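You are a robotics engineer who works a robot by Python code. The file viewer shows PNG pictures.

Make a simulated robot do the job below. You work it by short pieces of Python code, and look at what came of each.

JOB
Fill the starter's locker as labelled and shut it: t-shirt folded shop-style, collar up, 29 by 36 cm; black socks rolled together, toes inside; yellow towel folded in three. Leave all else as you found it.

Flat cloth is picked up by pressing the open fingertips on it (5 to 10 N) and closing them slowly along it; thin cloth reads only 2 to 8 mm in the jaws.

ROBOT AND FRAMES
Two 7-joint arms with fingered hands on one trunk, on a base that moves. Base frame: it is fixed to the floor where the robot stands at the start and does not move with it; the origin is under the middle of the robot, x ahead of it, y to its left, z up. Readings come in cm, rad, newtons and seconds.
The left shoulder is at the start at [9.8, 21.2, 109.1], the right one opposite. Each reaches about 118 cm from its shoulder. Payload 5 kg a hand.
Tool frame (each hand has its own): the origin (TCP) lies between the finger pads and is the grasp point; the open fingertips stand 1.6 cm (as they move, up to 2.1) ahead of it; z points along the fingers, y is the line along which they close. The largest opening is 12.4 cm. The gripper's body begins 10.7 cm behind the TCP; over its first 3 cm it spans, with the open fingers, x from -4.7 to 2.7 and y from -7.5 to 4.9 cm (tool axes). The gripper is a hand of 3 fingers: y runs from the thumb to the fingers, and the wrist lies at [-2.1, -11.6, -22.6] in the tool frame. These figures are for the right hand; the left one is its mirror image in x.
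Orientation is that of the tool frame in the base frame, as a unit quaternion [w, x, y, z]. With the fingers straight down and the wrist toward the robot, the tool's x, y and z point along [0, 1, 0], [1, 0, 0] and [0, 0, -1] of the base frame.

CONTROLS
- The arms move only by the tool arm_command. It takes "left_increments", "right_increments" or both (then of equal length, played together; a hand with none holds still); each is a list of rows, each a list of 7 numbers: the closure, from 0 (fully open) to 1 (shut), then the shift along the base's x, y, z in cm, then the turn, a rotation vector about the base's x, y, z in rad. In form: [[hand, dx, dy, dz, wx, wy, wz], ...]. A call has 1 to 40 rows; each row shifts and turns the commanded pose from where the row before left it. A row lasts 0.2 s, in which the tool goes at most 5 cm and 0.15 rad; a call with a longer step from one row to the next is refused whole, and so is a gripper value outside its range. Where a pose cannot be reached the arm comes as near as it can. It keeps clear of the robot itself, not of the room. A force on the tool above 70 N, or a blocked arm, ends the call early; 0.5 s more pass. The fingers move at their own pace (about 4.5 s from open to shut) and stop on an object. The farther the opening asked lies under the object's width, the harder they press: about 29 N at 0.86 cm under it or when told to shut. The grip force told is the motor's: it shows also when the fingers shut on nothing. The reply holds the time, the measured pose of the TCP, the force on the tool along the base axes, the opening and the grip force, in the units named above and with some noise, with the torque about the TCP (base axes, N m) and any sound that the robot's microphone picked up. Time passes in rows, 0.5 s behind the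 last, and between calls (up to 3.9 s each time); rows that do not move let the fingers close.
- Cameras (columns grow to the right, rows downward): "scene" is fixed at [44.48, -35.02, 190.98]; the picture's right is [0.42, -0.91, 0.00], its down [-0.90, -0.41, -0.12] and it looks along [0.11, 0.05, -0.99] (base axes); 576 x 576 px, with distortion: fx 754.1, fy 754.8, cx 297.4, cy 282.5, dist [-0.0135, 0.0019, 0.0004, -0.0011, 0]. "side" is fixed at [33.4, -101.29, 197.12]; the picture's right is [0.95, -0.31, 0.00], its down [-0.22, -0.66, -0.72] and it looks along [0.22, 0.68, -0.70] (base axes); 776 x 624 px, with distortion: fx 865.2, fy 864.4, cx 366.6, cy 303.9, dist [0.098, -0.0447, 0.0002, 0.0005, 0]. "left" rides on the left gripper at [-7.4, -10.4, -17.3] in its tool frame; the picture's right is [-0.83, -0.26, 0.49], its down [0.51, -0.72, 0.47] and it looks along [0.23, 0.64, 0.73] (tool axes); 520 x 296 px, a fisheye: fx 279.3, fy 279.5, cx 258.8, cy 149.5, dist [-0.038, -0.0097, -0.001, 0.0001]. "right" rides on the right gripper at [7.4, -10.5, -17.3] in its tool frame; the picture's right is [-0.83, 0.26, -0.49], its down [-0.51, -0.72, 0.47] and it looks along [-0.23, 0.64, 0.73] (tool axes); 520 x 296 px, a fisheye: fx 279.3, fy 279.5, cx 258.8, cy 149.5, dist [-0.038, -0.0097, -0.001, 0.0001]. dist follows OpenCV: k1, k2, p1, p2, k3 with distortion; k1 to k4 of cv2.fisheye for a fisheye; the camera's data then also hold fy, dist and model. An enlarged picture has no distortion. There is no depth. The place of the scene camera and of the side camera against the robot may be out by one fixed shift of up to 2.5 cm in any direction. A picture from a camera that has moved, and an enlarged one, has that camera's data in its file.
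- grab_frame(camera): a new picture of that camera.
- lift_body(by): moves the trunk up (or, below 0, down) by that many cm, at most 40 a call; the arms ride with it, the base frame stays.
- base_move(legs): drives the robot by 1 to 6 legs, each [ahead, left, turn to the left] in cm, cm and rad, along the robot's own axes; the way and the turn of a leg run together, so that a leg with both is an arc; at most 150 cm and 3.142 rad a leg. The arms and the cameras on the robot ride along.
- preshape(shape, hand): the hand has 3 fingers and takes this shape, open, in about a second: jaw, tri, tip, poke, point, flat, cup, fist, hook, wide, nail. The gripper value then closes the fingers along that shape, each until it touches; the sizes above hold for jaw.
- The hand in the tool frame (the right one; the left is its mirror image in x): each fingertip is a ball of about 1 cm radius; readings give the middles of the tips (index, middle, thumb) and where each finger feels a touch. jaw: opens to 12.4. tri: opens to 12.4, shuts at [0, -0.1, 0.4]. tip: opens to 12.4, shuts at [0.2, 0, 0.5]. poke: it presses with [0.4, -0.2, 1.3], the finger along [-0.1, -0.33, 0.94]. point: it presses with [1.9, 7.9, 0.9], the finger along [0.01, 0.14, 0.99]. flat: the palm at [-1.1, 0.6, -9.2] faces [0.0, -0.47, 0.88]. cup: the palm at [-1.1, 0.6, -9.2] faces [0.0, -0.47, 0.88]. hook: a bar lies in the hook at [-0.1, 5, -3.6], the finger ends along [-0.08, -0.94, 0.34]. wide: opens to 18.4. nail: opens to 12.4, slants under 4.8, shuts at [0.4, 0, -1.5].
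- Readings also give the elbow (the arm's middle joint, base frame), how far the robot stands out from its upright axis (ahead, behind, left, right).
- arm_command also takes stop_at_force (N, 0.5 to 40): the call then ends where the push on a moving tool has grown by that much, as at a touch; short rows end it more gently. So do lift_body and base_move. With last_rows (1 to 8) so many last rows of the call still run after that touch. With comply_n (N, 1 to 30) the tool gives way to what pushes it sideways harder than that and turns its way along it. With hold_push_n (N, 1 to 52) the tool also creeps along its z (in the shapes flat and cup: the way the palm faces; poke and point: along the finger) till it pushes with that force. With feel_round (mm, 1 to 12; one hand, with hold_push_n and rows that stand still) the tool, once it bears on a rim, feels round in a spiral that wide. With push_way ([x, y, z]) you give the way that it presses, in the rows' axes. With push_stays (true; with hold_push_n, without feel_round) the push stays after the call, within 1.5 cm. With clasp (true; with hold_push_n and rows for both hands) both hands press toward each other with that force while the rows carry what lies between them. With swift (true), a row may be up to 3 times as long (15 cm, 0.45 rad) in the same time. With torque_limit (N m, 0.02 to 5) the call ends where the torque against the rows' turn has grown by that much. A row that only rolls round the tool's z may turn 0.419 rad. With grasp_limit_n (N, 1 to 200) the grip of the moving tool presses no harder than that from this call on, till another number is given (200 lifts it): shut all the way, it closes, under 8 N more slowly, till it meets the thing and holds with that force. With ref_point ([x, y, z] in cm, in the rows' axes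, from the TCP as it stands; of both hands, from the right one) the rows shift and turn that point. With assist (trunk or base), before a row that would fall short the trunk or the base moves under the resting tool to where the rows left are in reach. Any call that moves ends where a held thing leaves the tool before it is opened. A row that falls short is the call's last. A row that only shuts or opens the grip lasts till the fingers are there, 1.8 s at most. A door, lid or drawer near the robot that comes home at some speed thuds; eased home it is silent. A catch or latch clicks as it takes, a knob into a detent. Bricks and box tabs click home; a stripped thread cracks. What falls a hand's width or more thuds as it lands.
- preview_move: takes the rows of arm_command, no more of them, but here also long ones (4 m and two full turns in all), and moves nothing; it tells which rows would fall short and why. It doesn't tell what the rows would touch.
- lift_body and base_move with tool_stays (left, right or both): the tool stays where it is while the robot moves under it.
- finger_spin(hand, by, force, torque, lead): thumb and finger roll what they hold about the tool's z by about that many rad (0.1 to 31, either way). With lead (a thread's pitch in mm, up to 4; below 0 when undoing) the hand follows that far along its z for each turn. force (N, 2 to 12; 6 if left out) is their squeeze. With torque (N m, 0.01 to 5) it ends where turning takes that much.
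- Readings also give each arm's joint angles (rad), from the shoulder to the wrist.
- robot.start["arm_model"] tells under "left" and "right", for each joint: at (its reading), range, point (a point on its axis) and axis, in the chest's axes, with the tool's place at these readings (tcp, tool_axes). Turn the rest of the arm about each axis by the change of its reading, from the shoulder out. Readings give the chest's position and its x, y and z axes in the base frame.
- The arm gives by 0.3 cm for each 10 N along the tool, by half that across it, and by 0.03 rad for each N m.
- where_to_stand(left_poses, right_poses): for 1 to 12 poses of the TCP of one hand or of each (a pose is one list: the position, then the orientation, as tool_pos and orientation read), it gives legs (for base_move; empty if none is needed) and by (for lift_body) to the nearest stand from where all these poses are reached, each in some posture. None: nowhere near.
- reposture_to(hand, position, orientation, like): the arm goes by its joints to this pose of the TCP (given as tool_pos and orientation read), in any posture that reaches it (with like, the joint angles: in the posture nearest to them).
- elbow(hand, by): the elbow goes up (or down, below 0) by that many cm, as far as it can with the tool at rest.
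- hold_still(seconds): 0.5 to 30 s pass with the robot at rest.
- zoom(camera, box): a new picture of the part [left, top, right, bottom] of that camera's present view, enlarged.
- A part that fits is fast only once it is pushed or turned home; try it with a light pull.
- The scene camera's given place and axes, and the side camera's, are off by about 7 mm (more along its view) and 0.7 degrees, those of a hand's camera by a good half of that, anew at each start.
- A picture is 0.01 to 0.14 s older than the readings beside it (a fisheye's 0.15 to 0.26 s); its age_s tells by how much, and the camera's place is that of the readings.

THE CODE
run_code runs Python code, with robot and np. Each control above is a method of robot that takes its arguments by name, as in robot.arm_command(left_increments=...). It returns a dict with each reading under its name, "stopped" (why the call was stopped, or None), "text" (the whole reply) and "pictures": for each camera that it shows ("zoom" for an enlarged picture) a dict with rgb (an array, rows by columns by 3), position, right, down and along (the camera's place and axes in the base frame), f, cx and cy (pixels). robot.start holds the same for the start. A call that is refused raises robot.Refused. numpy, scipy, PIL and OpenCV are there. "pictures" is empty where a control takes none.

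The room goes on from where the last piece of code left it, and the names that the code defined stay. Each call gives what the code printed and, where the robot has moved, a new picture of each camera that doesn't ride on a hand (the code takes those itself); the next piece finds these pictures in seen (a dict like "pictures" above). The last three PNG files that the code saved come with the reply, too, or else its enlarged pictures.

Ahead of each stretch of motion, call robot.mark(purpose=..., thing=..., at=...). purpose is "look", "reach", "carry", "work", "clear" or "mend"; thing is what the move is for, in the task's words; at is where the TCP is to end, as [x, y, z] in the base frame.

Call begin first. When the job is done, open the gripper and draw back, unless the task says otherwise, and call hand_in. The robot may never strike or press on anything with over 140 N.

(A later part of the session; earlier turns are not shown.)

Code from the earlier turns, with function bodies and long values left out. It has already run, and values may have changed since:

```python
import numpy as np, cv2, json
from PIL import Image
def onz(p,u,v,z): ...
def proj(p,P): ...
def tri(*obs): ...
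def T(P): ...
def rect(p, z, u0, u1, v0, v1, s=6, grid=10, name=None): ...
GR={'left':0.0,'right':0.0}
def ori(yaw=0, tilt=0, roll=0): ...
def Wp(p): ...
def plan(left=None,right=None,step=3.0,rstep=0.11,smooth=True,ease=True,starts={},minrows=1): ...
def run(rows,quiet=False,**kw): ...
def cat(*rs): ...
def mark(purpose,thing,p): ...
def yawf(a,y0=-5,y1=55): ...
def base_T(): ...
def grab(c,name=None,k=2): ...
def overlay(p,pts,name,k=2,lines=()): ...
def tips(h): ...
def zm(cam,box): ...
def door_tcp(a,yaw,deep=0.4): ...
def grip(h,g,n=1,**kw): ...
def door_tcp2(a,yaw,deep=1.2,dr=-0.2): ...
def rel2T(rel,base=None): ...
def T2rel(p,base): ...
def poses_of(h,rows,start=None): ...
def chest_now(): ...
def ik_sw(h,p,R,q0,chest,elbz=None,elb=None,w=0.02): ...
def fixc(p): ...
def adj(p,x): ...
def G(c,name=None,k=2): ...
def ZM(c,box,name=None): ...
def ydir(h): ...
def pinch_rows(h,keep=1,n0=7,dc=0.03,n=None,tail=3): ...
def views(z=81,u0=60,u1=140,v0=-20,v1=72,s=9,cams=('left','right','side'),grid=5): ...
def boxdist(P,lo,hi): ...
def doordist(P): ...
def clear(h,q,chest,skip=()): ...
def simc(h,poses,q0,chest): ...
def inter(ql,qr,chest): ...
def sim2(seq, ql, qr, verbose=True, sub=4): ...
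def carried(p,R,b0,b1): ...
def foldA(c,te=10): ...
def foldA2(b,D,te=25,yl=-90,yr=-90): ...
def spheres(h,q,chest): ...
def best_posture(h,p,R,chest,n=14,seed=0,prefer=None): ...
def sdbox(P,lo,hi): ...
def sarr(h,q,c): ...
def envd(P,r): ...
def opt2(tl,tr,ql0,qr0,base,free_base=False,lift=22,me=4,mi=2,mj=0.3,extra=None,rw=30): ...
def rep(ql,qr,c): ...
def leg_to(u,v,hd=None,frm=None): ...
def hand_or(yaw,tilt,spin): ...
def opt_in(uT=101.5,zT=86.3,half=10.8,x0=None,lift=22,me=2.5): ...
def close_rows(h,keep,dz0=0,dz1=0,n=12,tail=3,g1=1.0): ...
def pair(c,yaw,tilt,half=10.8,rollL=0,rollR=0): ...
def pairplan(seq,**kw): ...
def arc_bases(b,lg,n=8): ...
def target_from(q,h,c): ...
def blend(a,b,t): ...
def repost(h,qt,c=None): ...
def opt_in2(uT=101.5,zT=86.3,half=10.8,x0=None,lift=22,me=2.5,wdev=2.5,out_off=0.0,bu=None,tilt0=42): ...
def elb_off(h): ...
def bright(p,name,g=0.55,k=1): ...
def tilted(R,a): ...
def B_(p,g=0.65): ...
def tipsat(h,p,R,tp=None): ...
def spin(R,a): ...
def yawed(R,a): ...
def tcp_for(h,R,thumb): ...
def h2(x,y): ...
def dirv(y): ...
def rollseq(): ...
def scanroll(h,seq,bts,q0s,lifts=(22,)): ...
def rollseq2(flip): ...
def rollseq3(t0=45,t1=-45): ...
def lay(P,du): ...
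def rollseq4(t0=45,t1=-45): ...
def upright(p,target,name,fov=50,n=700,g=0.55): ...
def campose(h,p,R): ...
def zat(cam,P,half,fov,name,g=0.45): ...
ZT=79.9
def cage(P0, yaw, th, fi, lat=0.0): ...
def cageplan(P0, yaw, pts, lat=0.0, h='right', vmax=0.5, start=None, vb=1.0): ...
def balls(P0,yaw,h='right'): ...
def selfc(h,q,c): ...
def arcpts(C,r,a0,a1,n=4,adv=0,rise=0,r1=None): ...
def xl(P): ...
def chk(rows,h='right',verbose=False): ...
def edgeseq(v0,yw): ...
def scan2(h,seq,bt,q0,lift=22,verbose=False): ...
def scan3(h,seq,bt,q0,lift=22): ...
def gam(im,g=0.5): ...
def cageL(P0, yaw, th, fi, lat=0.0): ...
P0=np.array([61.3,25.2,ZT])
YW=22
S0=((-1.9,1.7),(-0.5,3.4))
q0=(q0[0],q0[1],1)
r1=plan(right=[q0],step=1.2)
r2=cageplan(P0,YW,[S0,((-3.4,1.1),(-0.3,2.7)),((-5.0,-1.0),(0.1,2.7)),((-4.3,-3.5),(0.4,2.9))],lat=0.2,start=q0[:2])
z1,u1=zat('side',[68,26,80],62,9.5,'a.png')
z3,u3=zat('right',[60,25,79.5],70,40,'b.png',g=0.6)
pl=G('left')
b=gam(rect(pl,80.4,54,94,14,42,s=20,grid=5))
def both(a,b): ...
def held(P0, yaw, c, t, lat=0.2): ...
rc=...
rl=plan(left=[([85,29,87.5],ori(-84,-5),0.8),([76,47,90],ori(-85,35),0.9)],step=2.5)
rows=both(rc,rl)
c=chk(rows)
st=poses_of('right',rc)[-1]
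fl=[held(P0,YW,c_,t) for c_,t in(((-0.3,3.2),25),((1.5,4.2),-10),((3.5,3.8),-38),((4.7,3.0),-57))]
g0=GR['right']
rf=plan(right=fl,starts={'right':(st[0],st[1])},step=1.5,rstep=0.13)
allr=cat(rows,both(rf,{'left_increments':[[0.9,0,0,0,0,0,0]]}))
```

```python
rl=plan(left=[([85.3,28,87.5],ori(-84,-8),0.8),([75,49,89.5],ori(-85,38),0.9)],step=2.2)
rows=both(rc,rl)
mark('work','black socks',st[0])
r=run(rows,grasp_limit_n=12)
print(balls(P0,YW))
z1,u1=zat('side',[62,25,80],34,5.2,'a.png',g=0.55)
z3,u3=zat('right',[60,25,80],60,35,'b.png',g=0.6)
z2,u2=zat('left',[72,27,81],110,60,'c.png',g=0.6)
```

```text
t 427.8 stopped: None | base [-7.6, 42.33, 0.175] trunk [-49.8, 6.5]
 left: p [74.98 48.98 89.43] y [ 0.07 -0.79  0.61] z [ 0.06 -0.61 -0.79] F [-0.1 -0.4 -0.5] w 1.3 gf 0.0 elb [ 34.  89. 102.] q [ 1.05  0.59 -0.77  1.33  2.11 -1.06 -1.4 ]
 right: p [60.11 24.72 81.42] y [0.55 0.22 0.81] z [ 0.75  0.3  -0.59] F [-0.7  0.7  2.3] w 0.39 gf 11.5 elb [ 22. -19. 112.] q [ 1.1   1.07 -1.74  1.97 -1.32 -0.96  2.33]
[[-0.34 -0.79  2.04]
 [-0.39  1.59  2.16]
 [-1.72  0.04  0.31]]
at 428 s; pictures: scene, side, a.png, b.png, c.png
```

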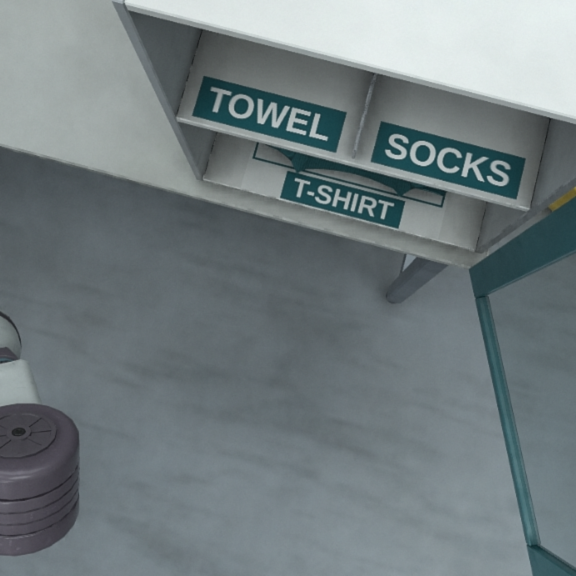

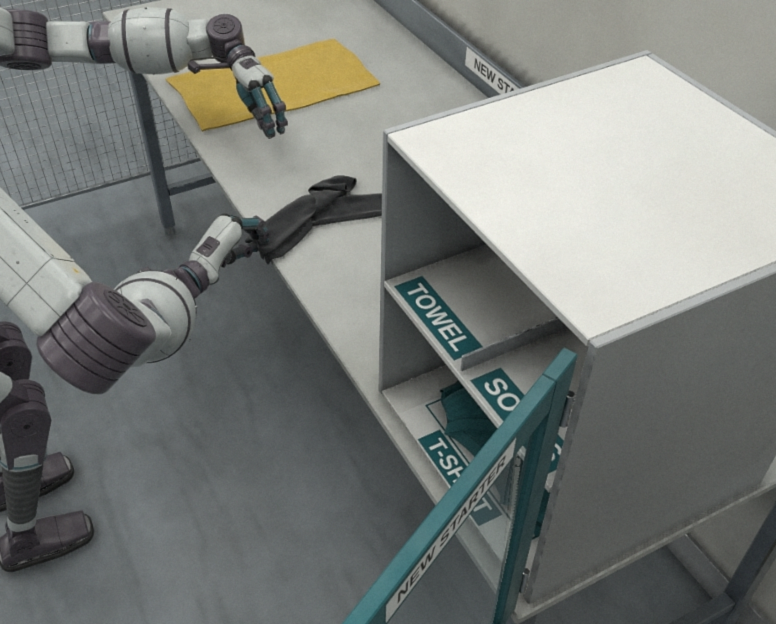

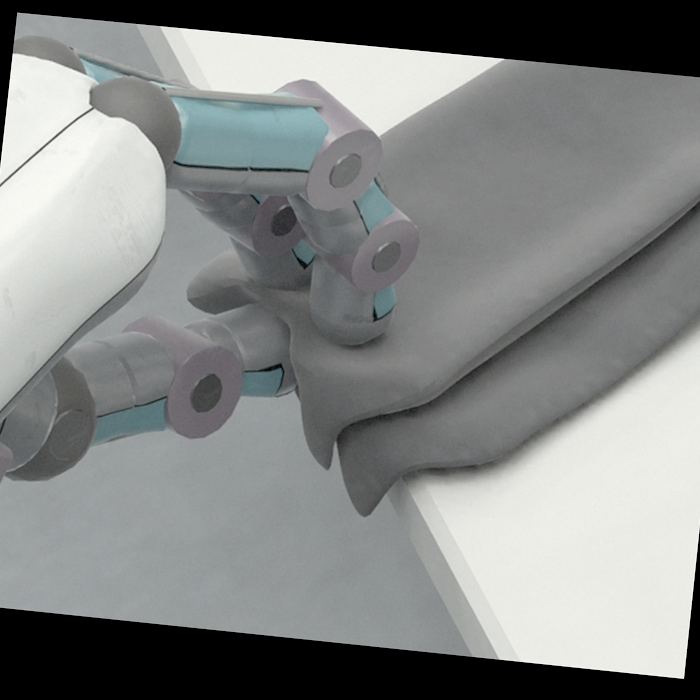

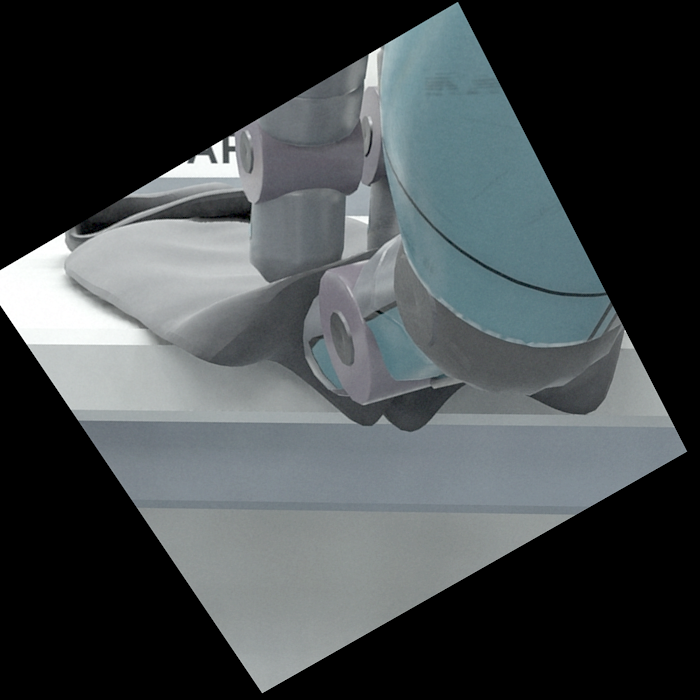

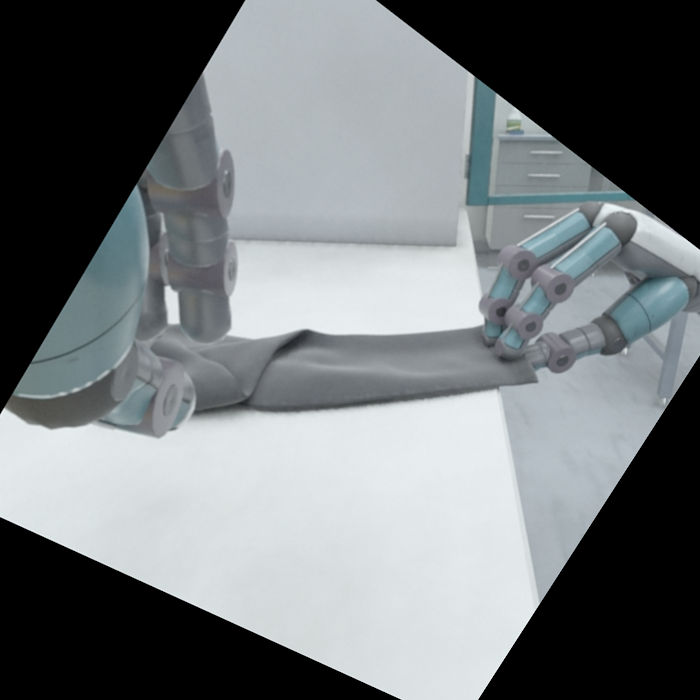

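```python
z1,u1=zat('side',[81,30,81],45,6.8,'a.png',g=0.55)
zs,_=zat('side',[74,28,80],75,9.5,'c.png')
a=gam(rect(zs,80.6,54,98,14,44,s=18,grid=5));pl=G('left','b.png');b=gam(rect(pl,80.6,54,98,14,44,s=18,grid=5))
Image.fromarray(np.hstack([a,b])).save('c.png')
```

```text
at 428 s; pictures: a.png, b.png, c.png
```

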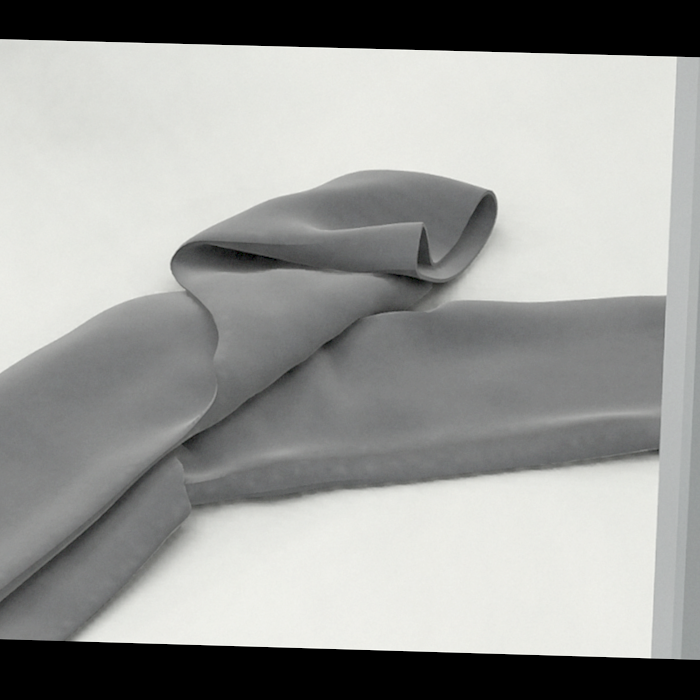

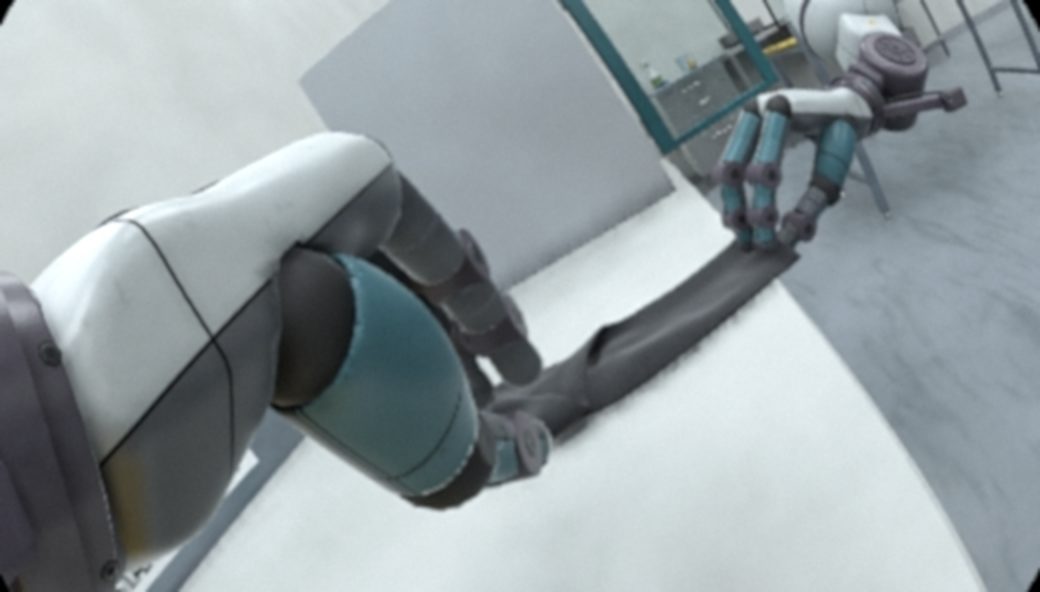

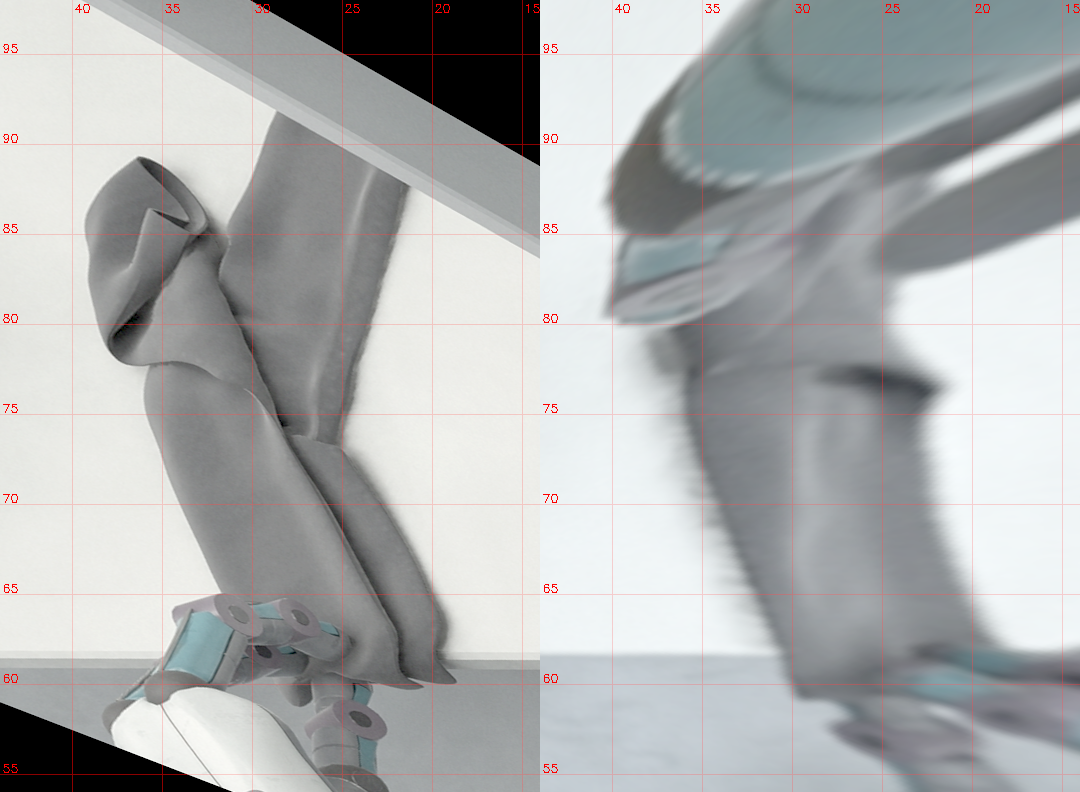

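```python
for nm,xy,z in(('corner',(418,275),80.9),('ridge',(424,222),82.8),('valley',(436,262),80.8),('farfold',(493,195),81.5),('leftcorner',(440,281),80.3),('ridge rear',(200,243),82.5),('edge mid',(310,265),81.5)):
    print(nm,T(onz(u1,*xy,z)).round(1))
uS=u1
rows=plan(left=[([80,41,89],ori(-85,20),0.8),([83.3,34.5,87],ori(-85,0),0.72)],step=2.0)
c=chk(rows,verbose=True);assert c['selfc']>0 and c['inter']>3
mark('mend','black socks',[83.3,34.5,87])
r=run(rows)
z2,u2=zat('left',[83,33,81.5],85,45,'b.png',g=0.55)
pl=G('left');b=gam(rect(pl,81.5,70,98,16,44,s=24,grid=5));Image.fromarray(b).save('c.png')
z1,u1=zat('side',[81,30,81],45,6.8,'a.png',g=0.55)
```

```text
corner [84.8 32.8 80.9]
ridge [85.2 33.  82.8]
valley [85.7 33.3 80.8]
farfold [88.7 35.  81.5]
leftcorner [85.7 32.9 80.3]
ridge rear [78.2 35.5 82.5]
edge mid [81.5 34.1 81.5]
11 rows {'err': 0, 'inter': 27.2, 'env': 99, 'margin': 0.54, 'selfc': 1.3}
   left [83.3 34.5 87. ] q [ 1.49  0.24 -1.22  1.    1.59 -1.1  -0.91] elb [ 49.  72. 113.] wr [ 84.4  46.2 109.5] m0.64 j2 {}
   right [60.11 24.72 81.42] q [ 1.09  1.07 -1.73  1.97 -1.32 -0.96  2.32] elb [ 22. -19. 112.] wr [37.7 13.4 85.3] m0.54 j4 {}
   inter (27.2, 'hand', 'hand')
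t 430.5 stopped: None | base [-7.6, 42.33, 0.175] trunk [-49.8, 6.5]
 left: p [83.25 34.58 87.01] y [ 0.09 -1.    0.  ] z [-0. -0. -1.] F [-0.2 -0.2 -0.2] w 3.46 gf 0.0 elb [ 49.  72. 113.] q [ 1.49  0.24 -1.22  1.    1.59 -1.1  -0.92]
 right: p [60.11 24.72 81.41] y [0.55 0.22 0.81] z [ 0.75  0.3  -0.59] F [-0.7  0.6  2.4] w 0.4 gf 11.9 elb [ 22. -19. 112.] q [ 1.1   1.07 -1.74  1.97 -1.32 -0.96  2.33]
at 432 s; pictures: scene, side, b.png, c.png, a.png
```

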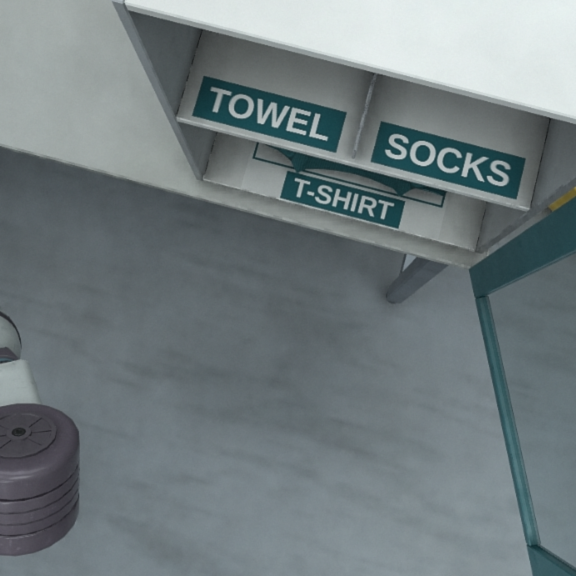

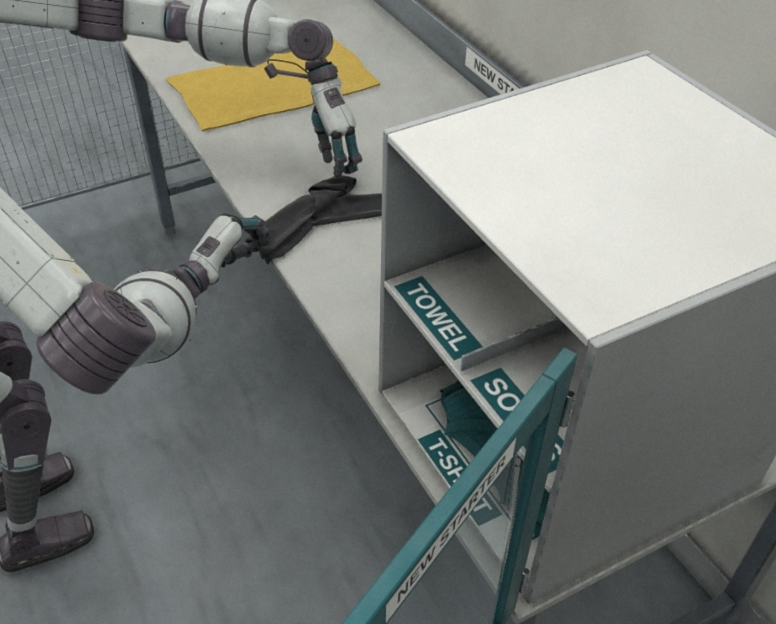

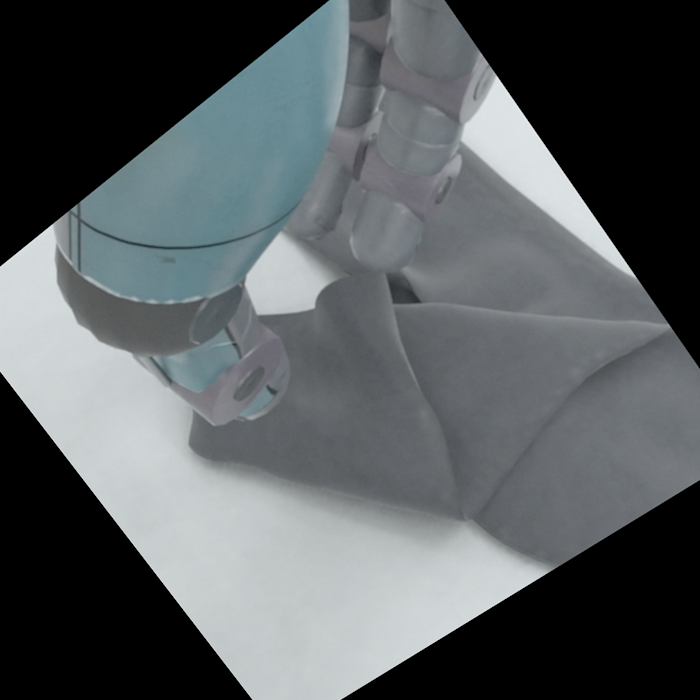

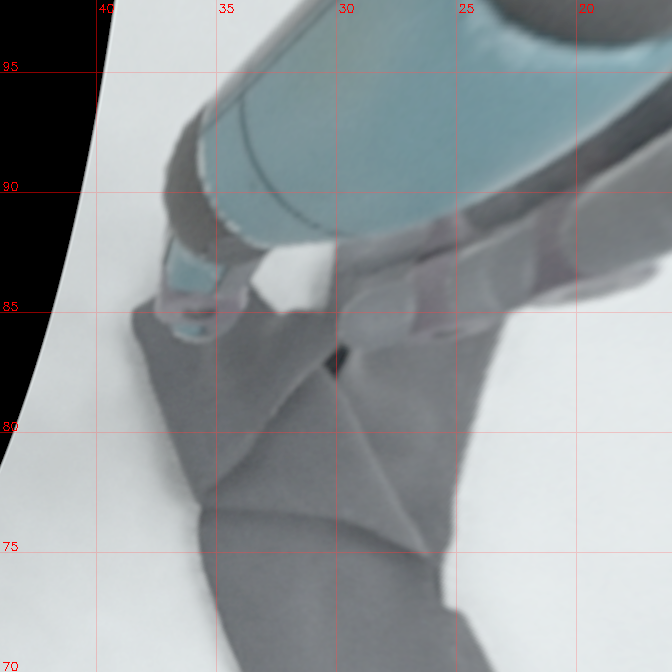

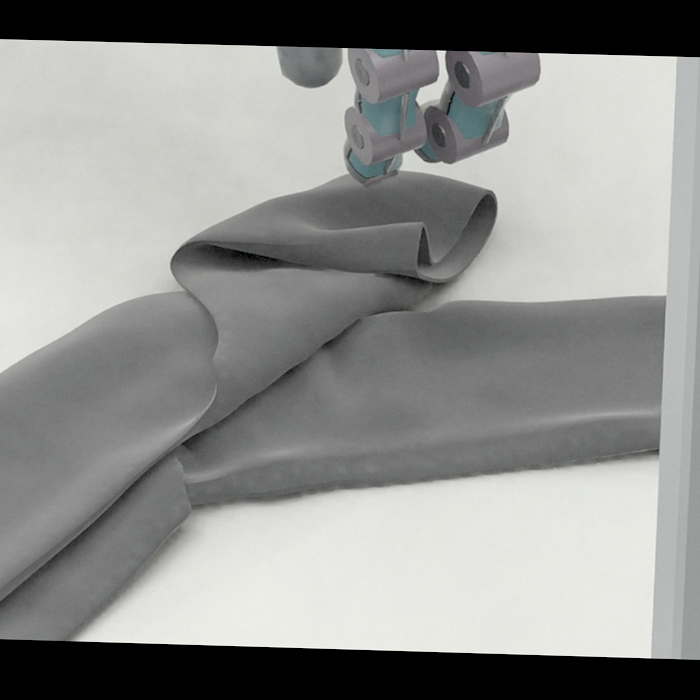

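```python
for nm,a,b in(('ridge',(424,222),(330,285)),('ridge2',(424,222),(345,277)),('valley',(436,262),(315,312)),('rear',(185,247),(425,400)),('rear2',(172,265),(455,470))):
    X,e=tri((u1,*a),(u2,*b));print(nm,T(X).round(2),e)
print(tips('left'))
# calibration of the side view at this place: left fingertips
for t in tips('left'): print(proj(u1,Wp(t)).round(0),proj(u2,Wp(t)).round(0))
```

```text
ridge [84.5  32.24 83.34] [0.28, 0.28]
ridge2 [84.24 31.87 83.62] [0.35, 0.35]
valley [85.04 32.36 81.48] [0.25, 0.25]
rear [78.42 34.54 83.47] [1.16, 1.16]
rear2 [77.5  35.15 82.24] [0.45, 0.45]
[[82.56 31.8  86.51]
 [85.11 32.05 86.53]
 [83.03 37.24 86.71]]
[[369. 170.]] [[387. 232.]]
[[437. 145.]] [[307. 197.]]
[[310.  74.]] [[252. 358.]]
at 432 s; pictures: none, as the robot has not moved
```

```python
rows=plan(left=[([82.9,32.4,85.3],ori(-93,0),0.72),([82.9,32.4,83.1],ori(-95,0),0.74)],step=1.3)
c=chk(rows);assert c['selfc']>0
mark('mend','black socks',[82.9,32.4,83.1])
n=7;rows['left_increments']+=[[0.74+0.26*(i+1)/n,0,0,0,0,0,0] for i in range(n)]+[[1,0,0,0,0,0,0]]*3
r=run(rows,grasp_limit_n=14)
z2,u2=zat('left',[83,33,81.5],85,45,'b.png',g=0.55)
z1,u1=zat('side',[81,30,82],45,6.8,'a.png',g=0.55)
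```

```text
6 rows {'err': 0, 'inter': 25.1, 'env': 99, 'margin': 0.53, 'selfc': 0.4}
t 436.6 stopped: None | base [-7.6, 42.33, 0.175] trunk [-49.8, 6.5]
 left: p [82.92 32.37 83.13] y [-0.09 -1.   -0.  ] z [-0.01  0.   -1.  ] F [-0.3 -0.4  0. ] w 0.54 gf 14.1 elb [ 49.  67. 112.] q [ 1.47  0.12 -1.2   0.81  1.64 -1.18 -1.18]
 right: p [60.12 24.72 81.41] y [0.55 0.22 0.81] z [ 0.75  0.3  -0.59] F [-0.4  0.7  2.3] w 0.4 gf 12.0 elb [ 22. -19. 112.] q [ 1.1   1.07 -1.74  1.97 -1.32 -0.96  2.33]
at 437 s; pictures: scene, side, b.png, a.png
```

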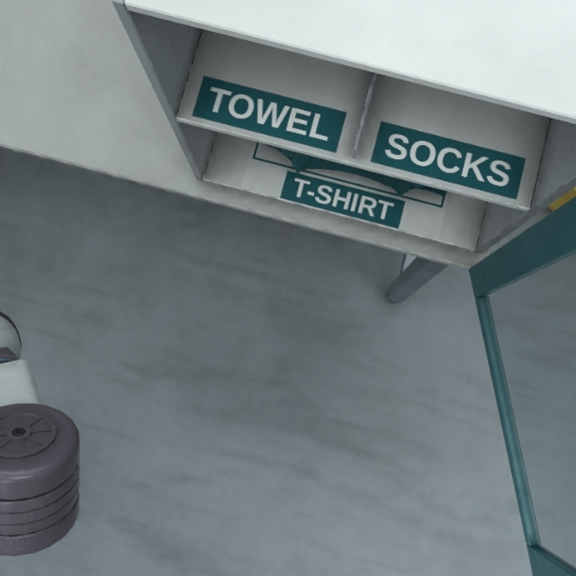

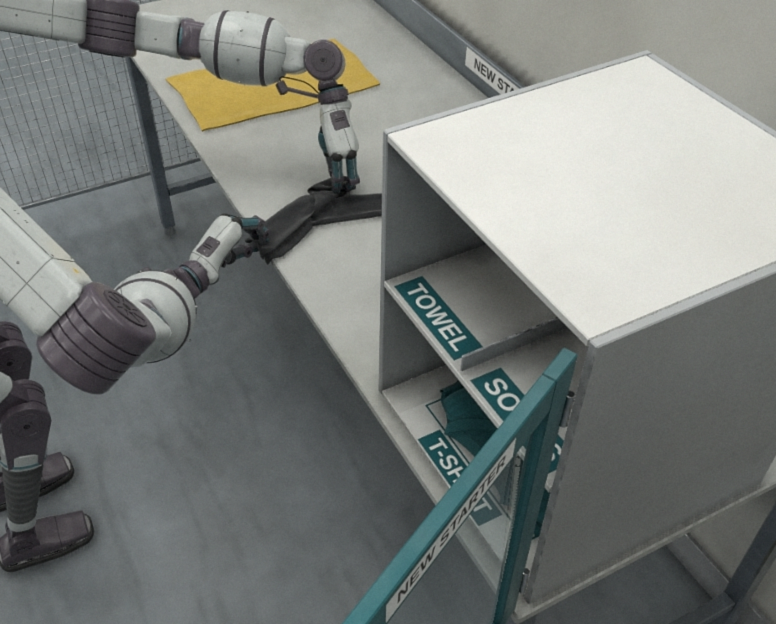

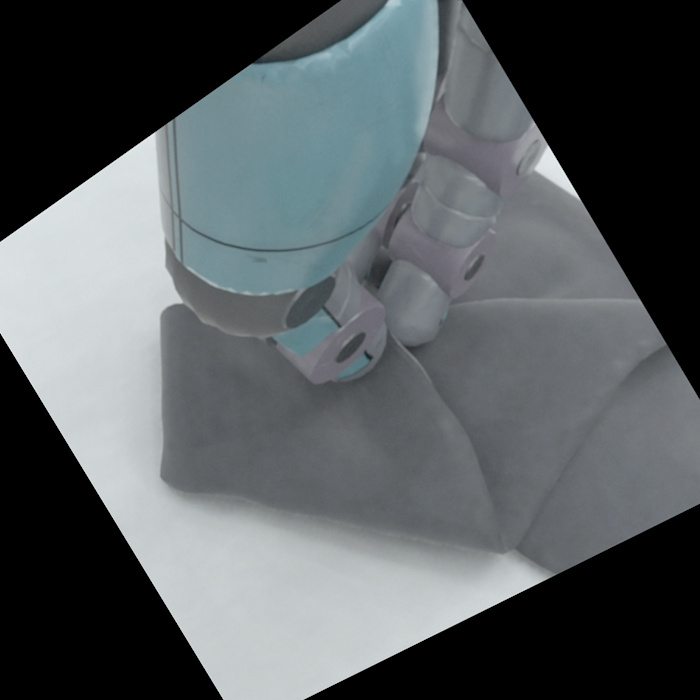

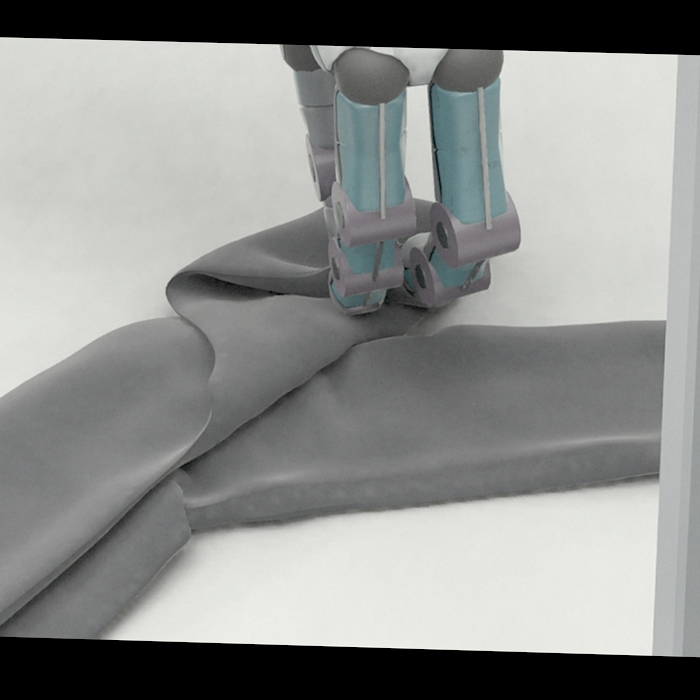

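```python
rows=plan(left=[([83.4,32.2,87],ori(-92,0),1),([85.3,31,92],ori(-88,0),1)],step=1.3)
c=chk(rows);assert c['selfc']>0
mark('mend','black socks',[85.3,31,92])
r=run(rows)
z2,u2=zat('left',[83,31,85],110,60,'b.png',g=0.55)
z1,u1=zat('side',[80,30,85],55,8.4,'a.png',g=0.55)
z3,u3=zat('right',[82,31,85],55,30,'c.png',g=0.6)
```

```text
9 rows {'err': 0, 'inter': 25.3, 'env': 99, 'margin': 0.53, 'selfc': 0.3}
t 438.9 stopped: None | base [-7.6, 42.33, 0.175] trunk [-49.8, 6.5]
 left: p [85.26 30.95 92.01] y [ 0.03 -1.   -0.  ] z [ 0.  0. -1.] F [-0.2 -0.4 -0.6] w 0.4 gf 14.0 elb [ 51.  68. 116.] q [ 1.57  0.14 -1.22  0.88  1.63 -1.17 -0.97]
 right: p [60.09 24.72 81.45] y [0.55 0.22 0.81] z [ 0.75  0.3  -0.59] F [-0.6  0.6  2.6] w 0.4 gf 12.3 elb [ 22. -19. 112.] q [ 1.1   1.07 -1.74  1.97 -1.32 -0.96  2.32]
at 439 s; pictures: scene, side, b.png, a.png, c.png
```

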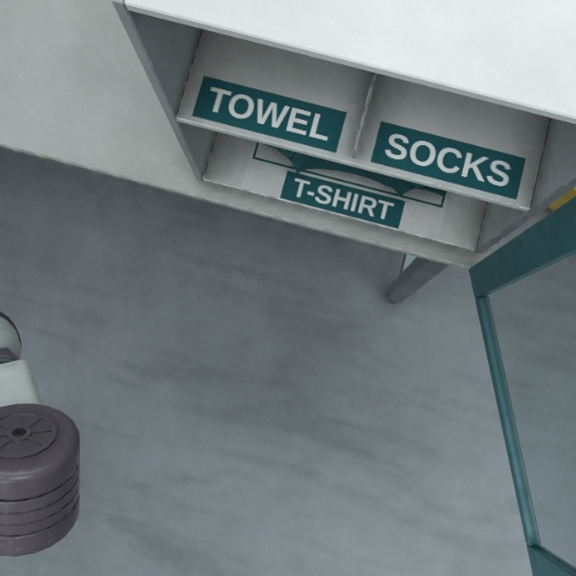

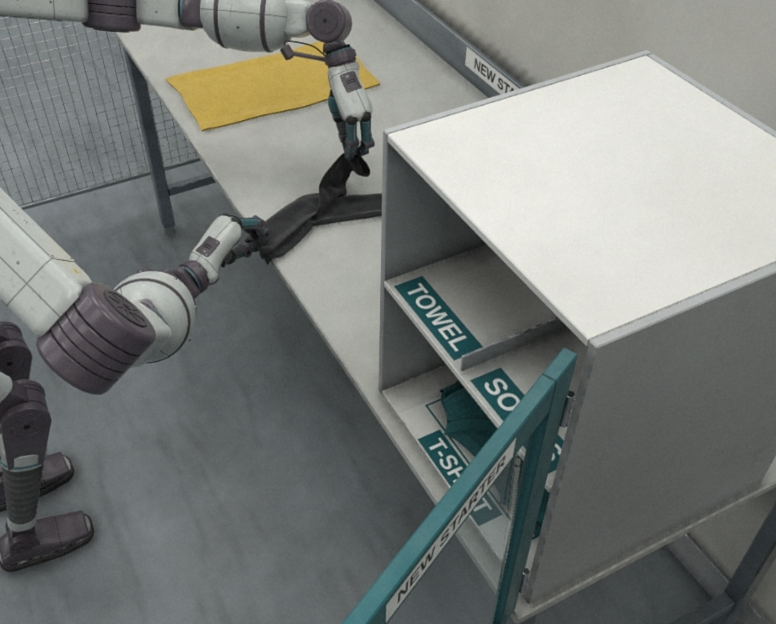

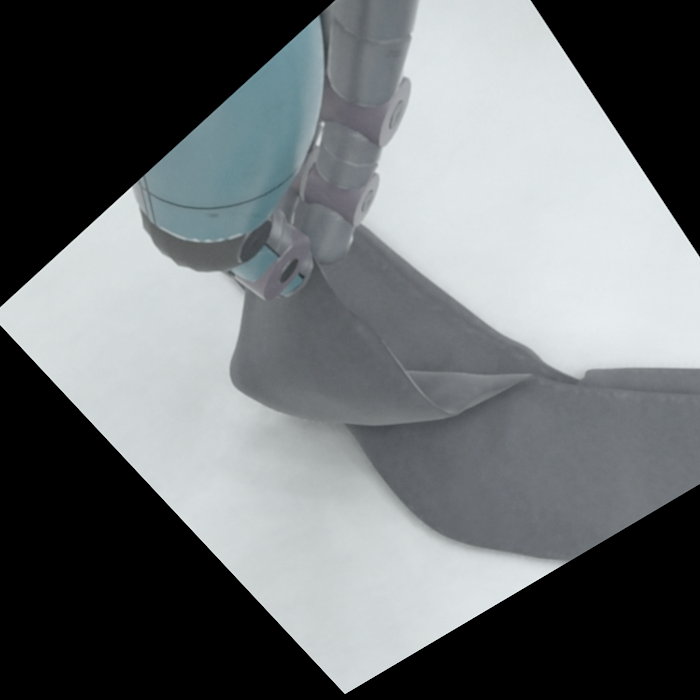

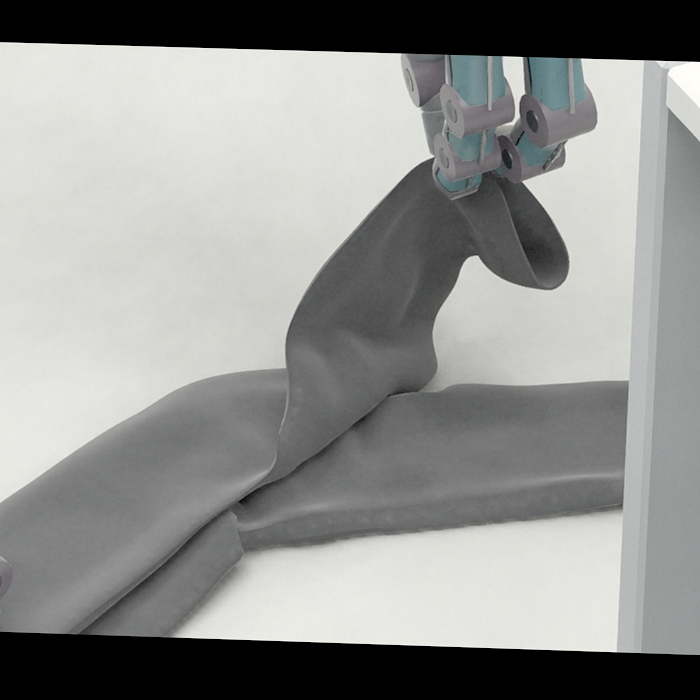

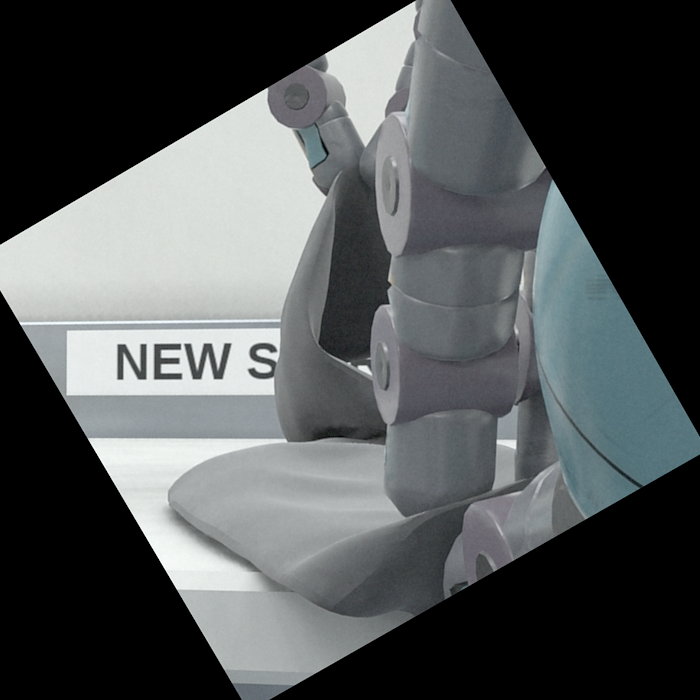

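```python
rows=plan(left=[([88.3,29.5,92.3],ori(-84,0),1)],step=1.0)
c=chk(rows);assert c['selfc']>0 and c['err']<0.3
mark('mend','black socks',[88.3,29.5,92.3])
r=run(rows)
z2,u2=zat('left',[83,30,85],120,65,'b.png',g=0.55)
z1,u1=zat('side',[80,29,85],55,8.4,'a.png',g=0.55)
z3,u3=zat('right',[82,31,85],55,30,'c.png',g=0.6)
```

```text
5 rows {'err': 0, 'inter': 29.8, 'env': 99, 'margin': 0.46, 'selfc': 1.1}
t 440.8 stopped: None | base [-7.6, 42.33, 0.175] trunk [-49.8, 6.5]
 left: p [88.32 29.54 92.25] y [ 0.11 -0.99  0.  ] z [ 0. -0. -1.] F [-0.6 -0.3 -0.2] w 0.4 gf 14.1 elb [ 51.  64. 117.] q [ 1.6   0.06 -1.2   0.72  1.62 -1.15 -0.98]
 right: p [60.06 24.74 81.44] y [0.55 0.22 0.81] z [ 0.75  0.3  -0.59] F [-0.7  0.7  2.2] w 0.4 gf 12.2 elb [ 22. -19. 112.] q [ 1.1   1.07 -1.74  1.97 -1.32 -0.97  2.32]
at 441 s; pictures: scene, side, b.png, a.png, c.png
```

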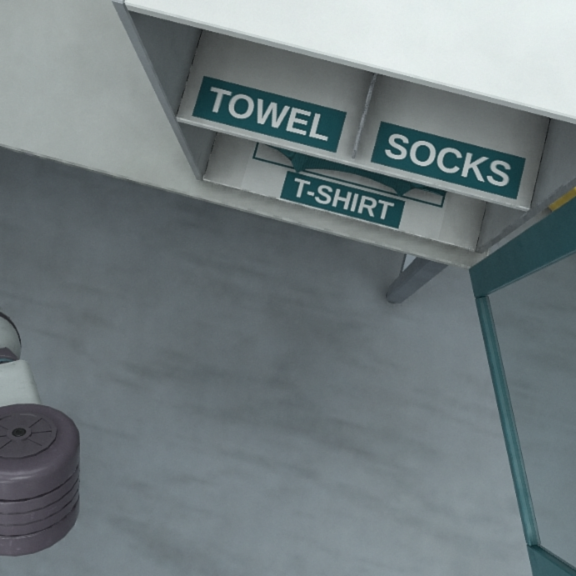

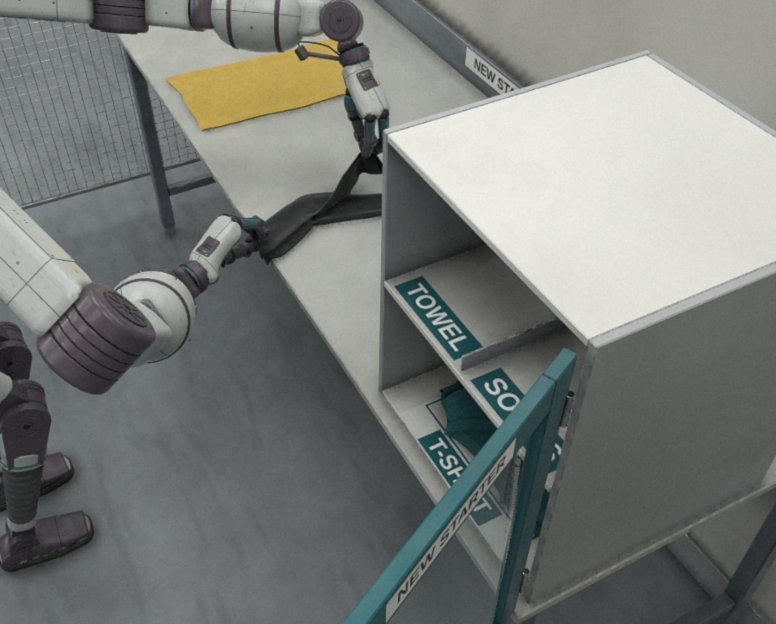

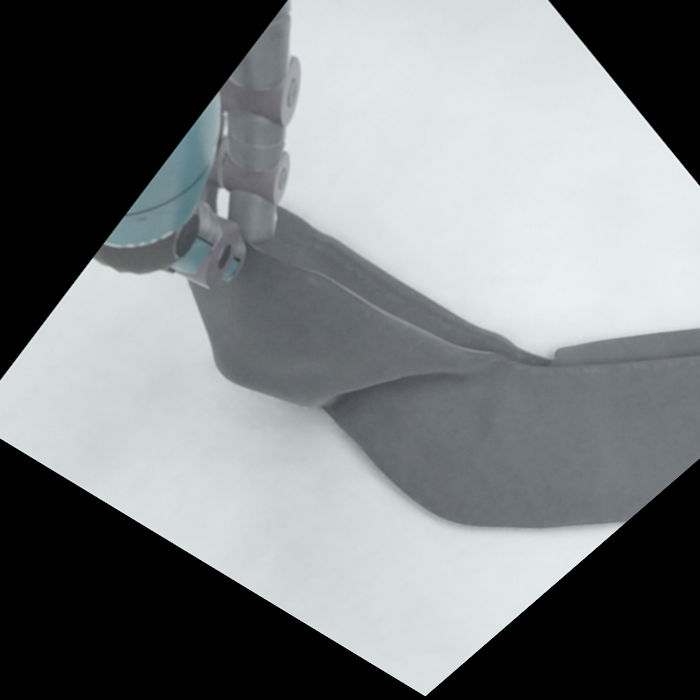

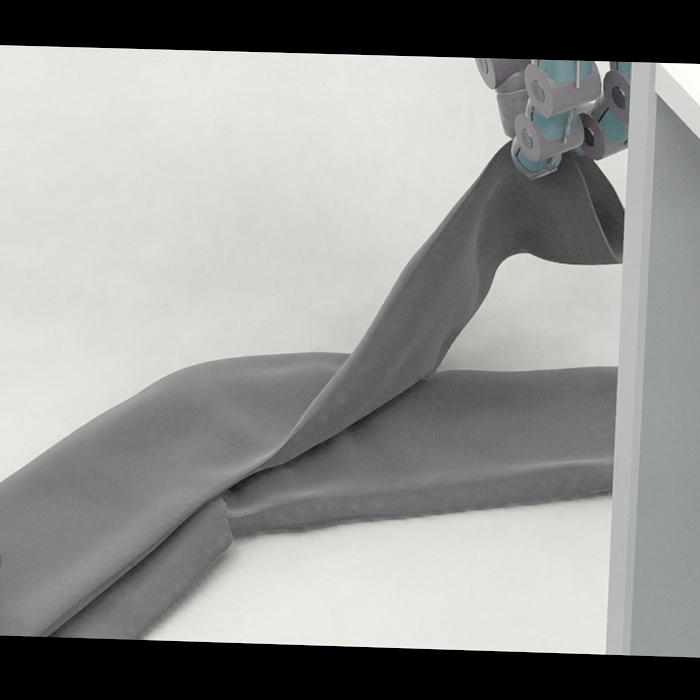

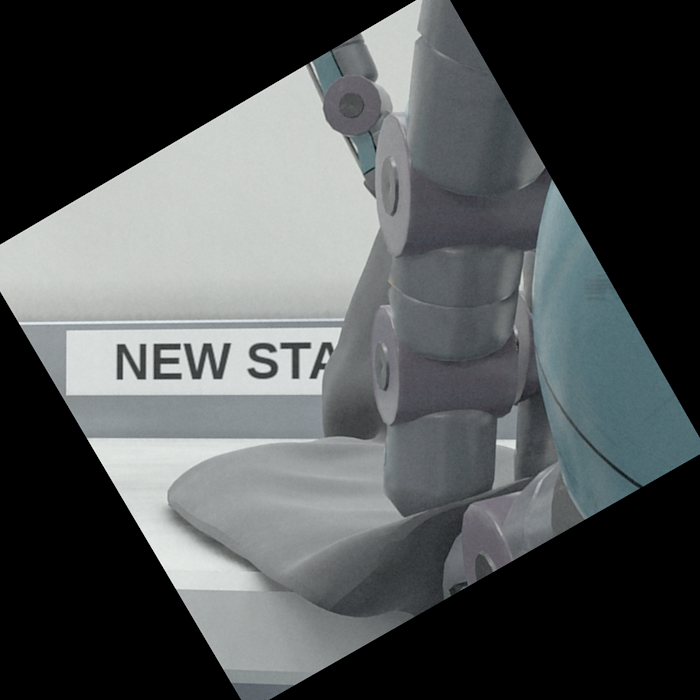

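```python
rows=plan(left=[([89.6,33,88],ori(-80,0),1),([90.6,30.5,85.6],ori(-78,0),1),([91.0,26,84.6],ori(-74,3),1),([90.4,21.6,83.3],ori(-70,6),1)],step=1.2)
c=chk(rows,verbose=True);pv=robot.preview_move(**rows)['text'];print(pv[:200])
assert c['selfc']>0 and c['err']<0.3 and 'every row' in pv
mark('mend','black socks',[90.4,21.6,83.3])
r=run(rows)
z2,u2=zat('left',[84,27,81],120,65,'b.png',g=0.55)
z1,u1=zat('side',[80,28,82],55,8.4,'a.png',g=0.55)
pl=G('left');b=gam(rect(pl,80.8,58,100,12,42,s=18,grid=5));Image.fromarray(b).save('c.png')
```

```text
17 rows {'err': 0, 'inter': 23.7, 'env': 99, 'margin': 0.27, 'selfc': 1.3}
   left [90.4 21.6 83.3] q [ 1.53 -0.13 -1.21  0.42  1.66 -0.86 -0.97] elb [ 49.  55. 115.] wr [ 87.6  35.4 104.5] m0.27 j2 {}
   right [60.06 24.74 81.44] q [ 1.09  1.08 -1.72  1.97 -1.32 -0.96  2.32] elb [ 22. -19. 112.] wr [37.6 13.4 85.3] m0.54 j4 {}
   inter (23.7, 'cam', 'hand')
every row is in reach
left fingertips at the last pose, as now bent (base frame): [[85.0, 35.6, 83.1], [86.9, 37.1, 83.1], [84.8, 37.6, 83.1]]
t 444.9 stopped: None | base [-7.6, 42.32, 0.175] trunk [-49.8, 6.5]
 left: p [90.36 21.56 83.37] y [ 0.34 -0.93  0.11] z [ 0.03 -0.1  -0.99] F [-0.2 -0.4 -0.5] w 0.4 gf 13.4 elb [ 49.  55. 115.] q [ 1.55 -0.12 -1.31  0.44  1.76 -0.83 -0.96]
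 right: p [60.07 24.73 81.45] y [0.55 0.22 0.81] z [ 0.75  0.3  -0.59] F [-0.6  0.9  2.2] w 0.4 gf 12.4 elb [ 22. -19. 112.] q [ 1.1   1.08 -1.74  1.97 -1.32 -0.96  2.32]
at 445 s; pictures: scene, side, b.png, a.png, c.png
```

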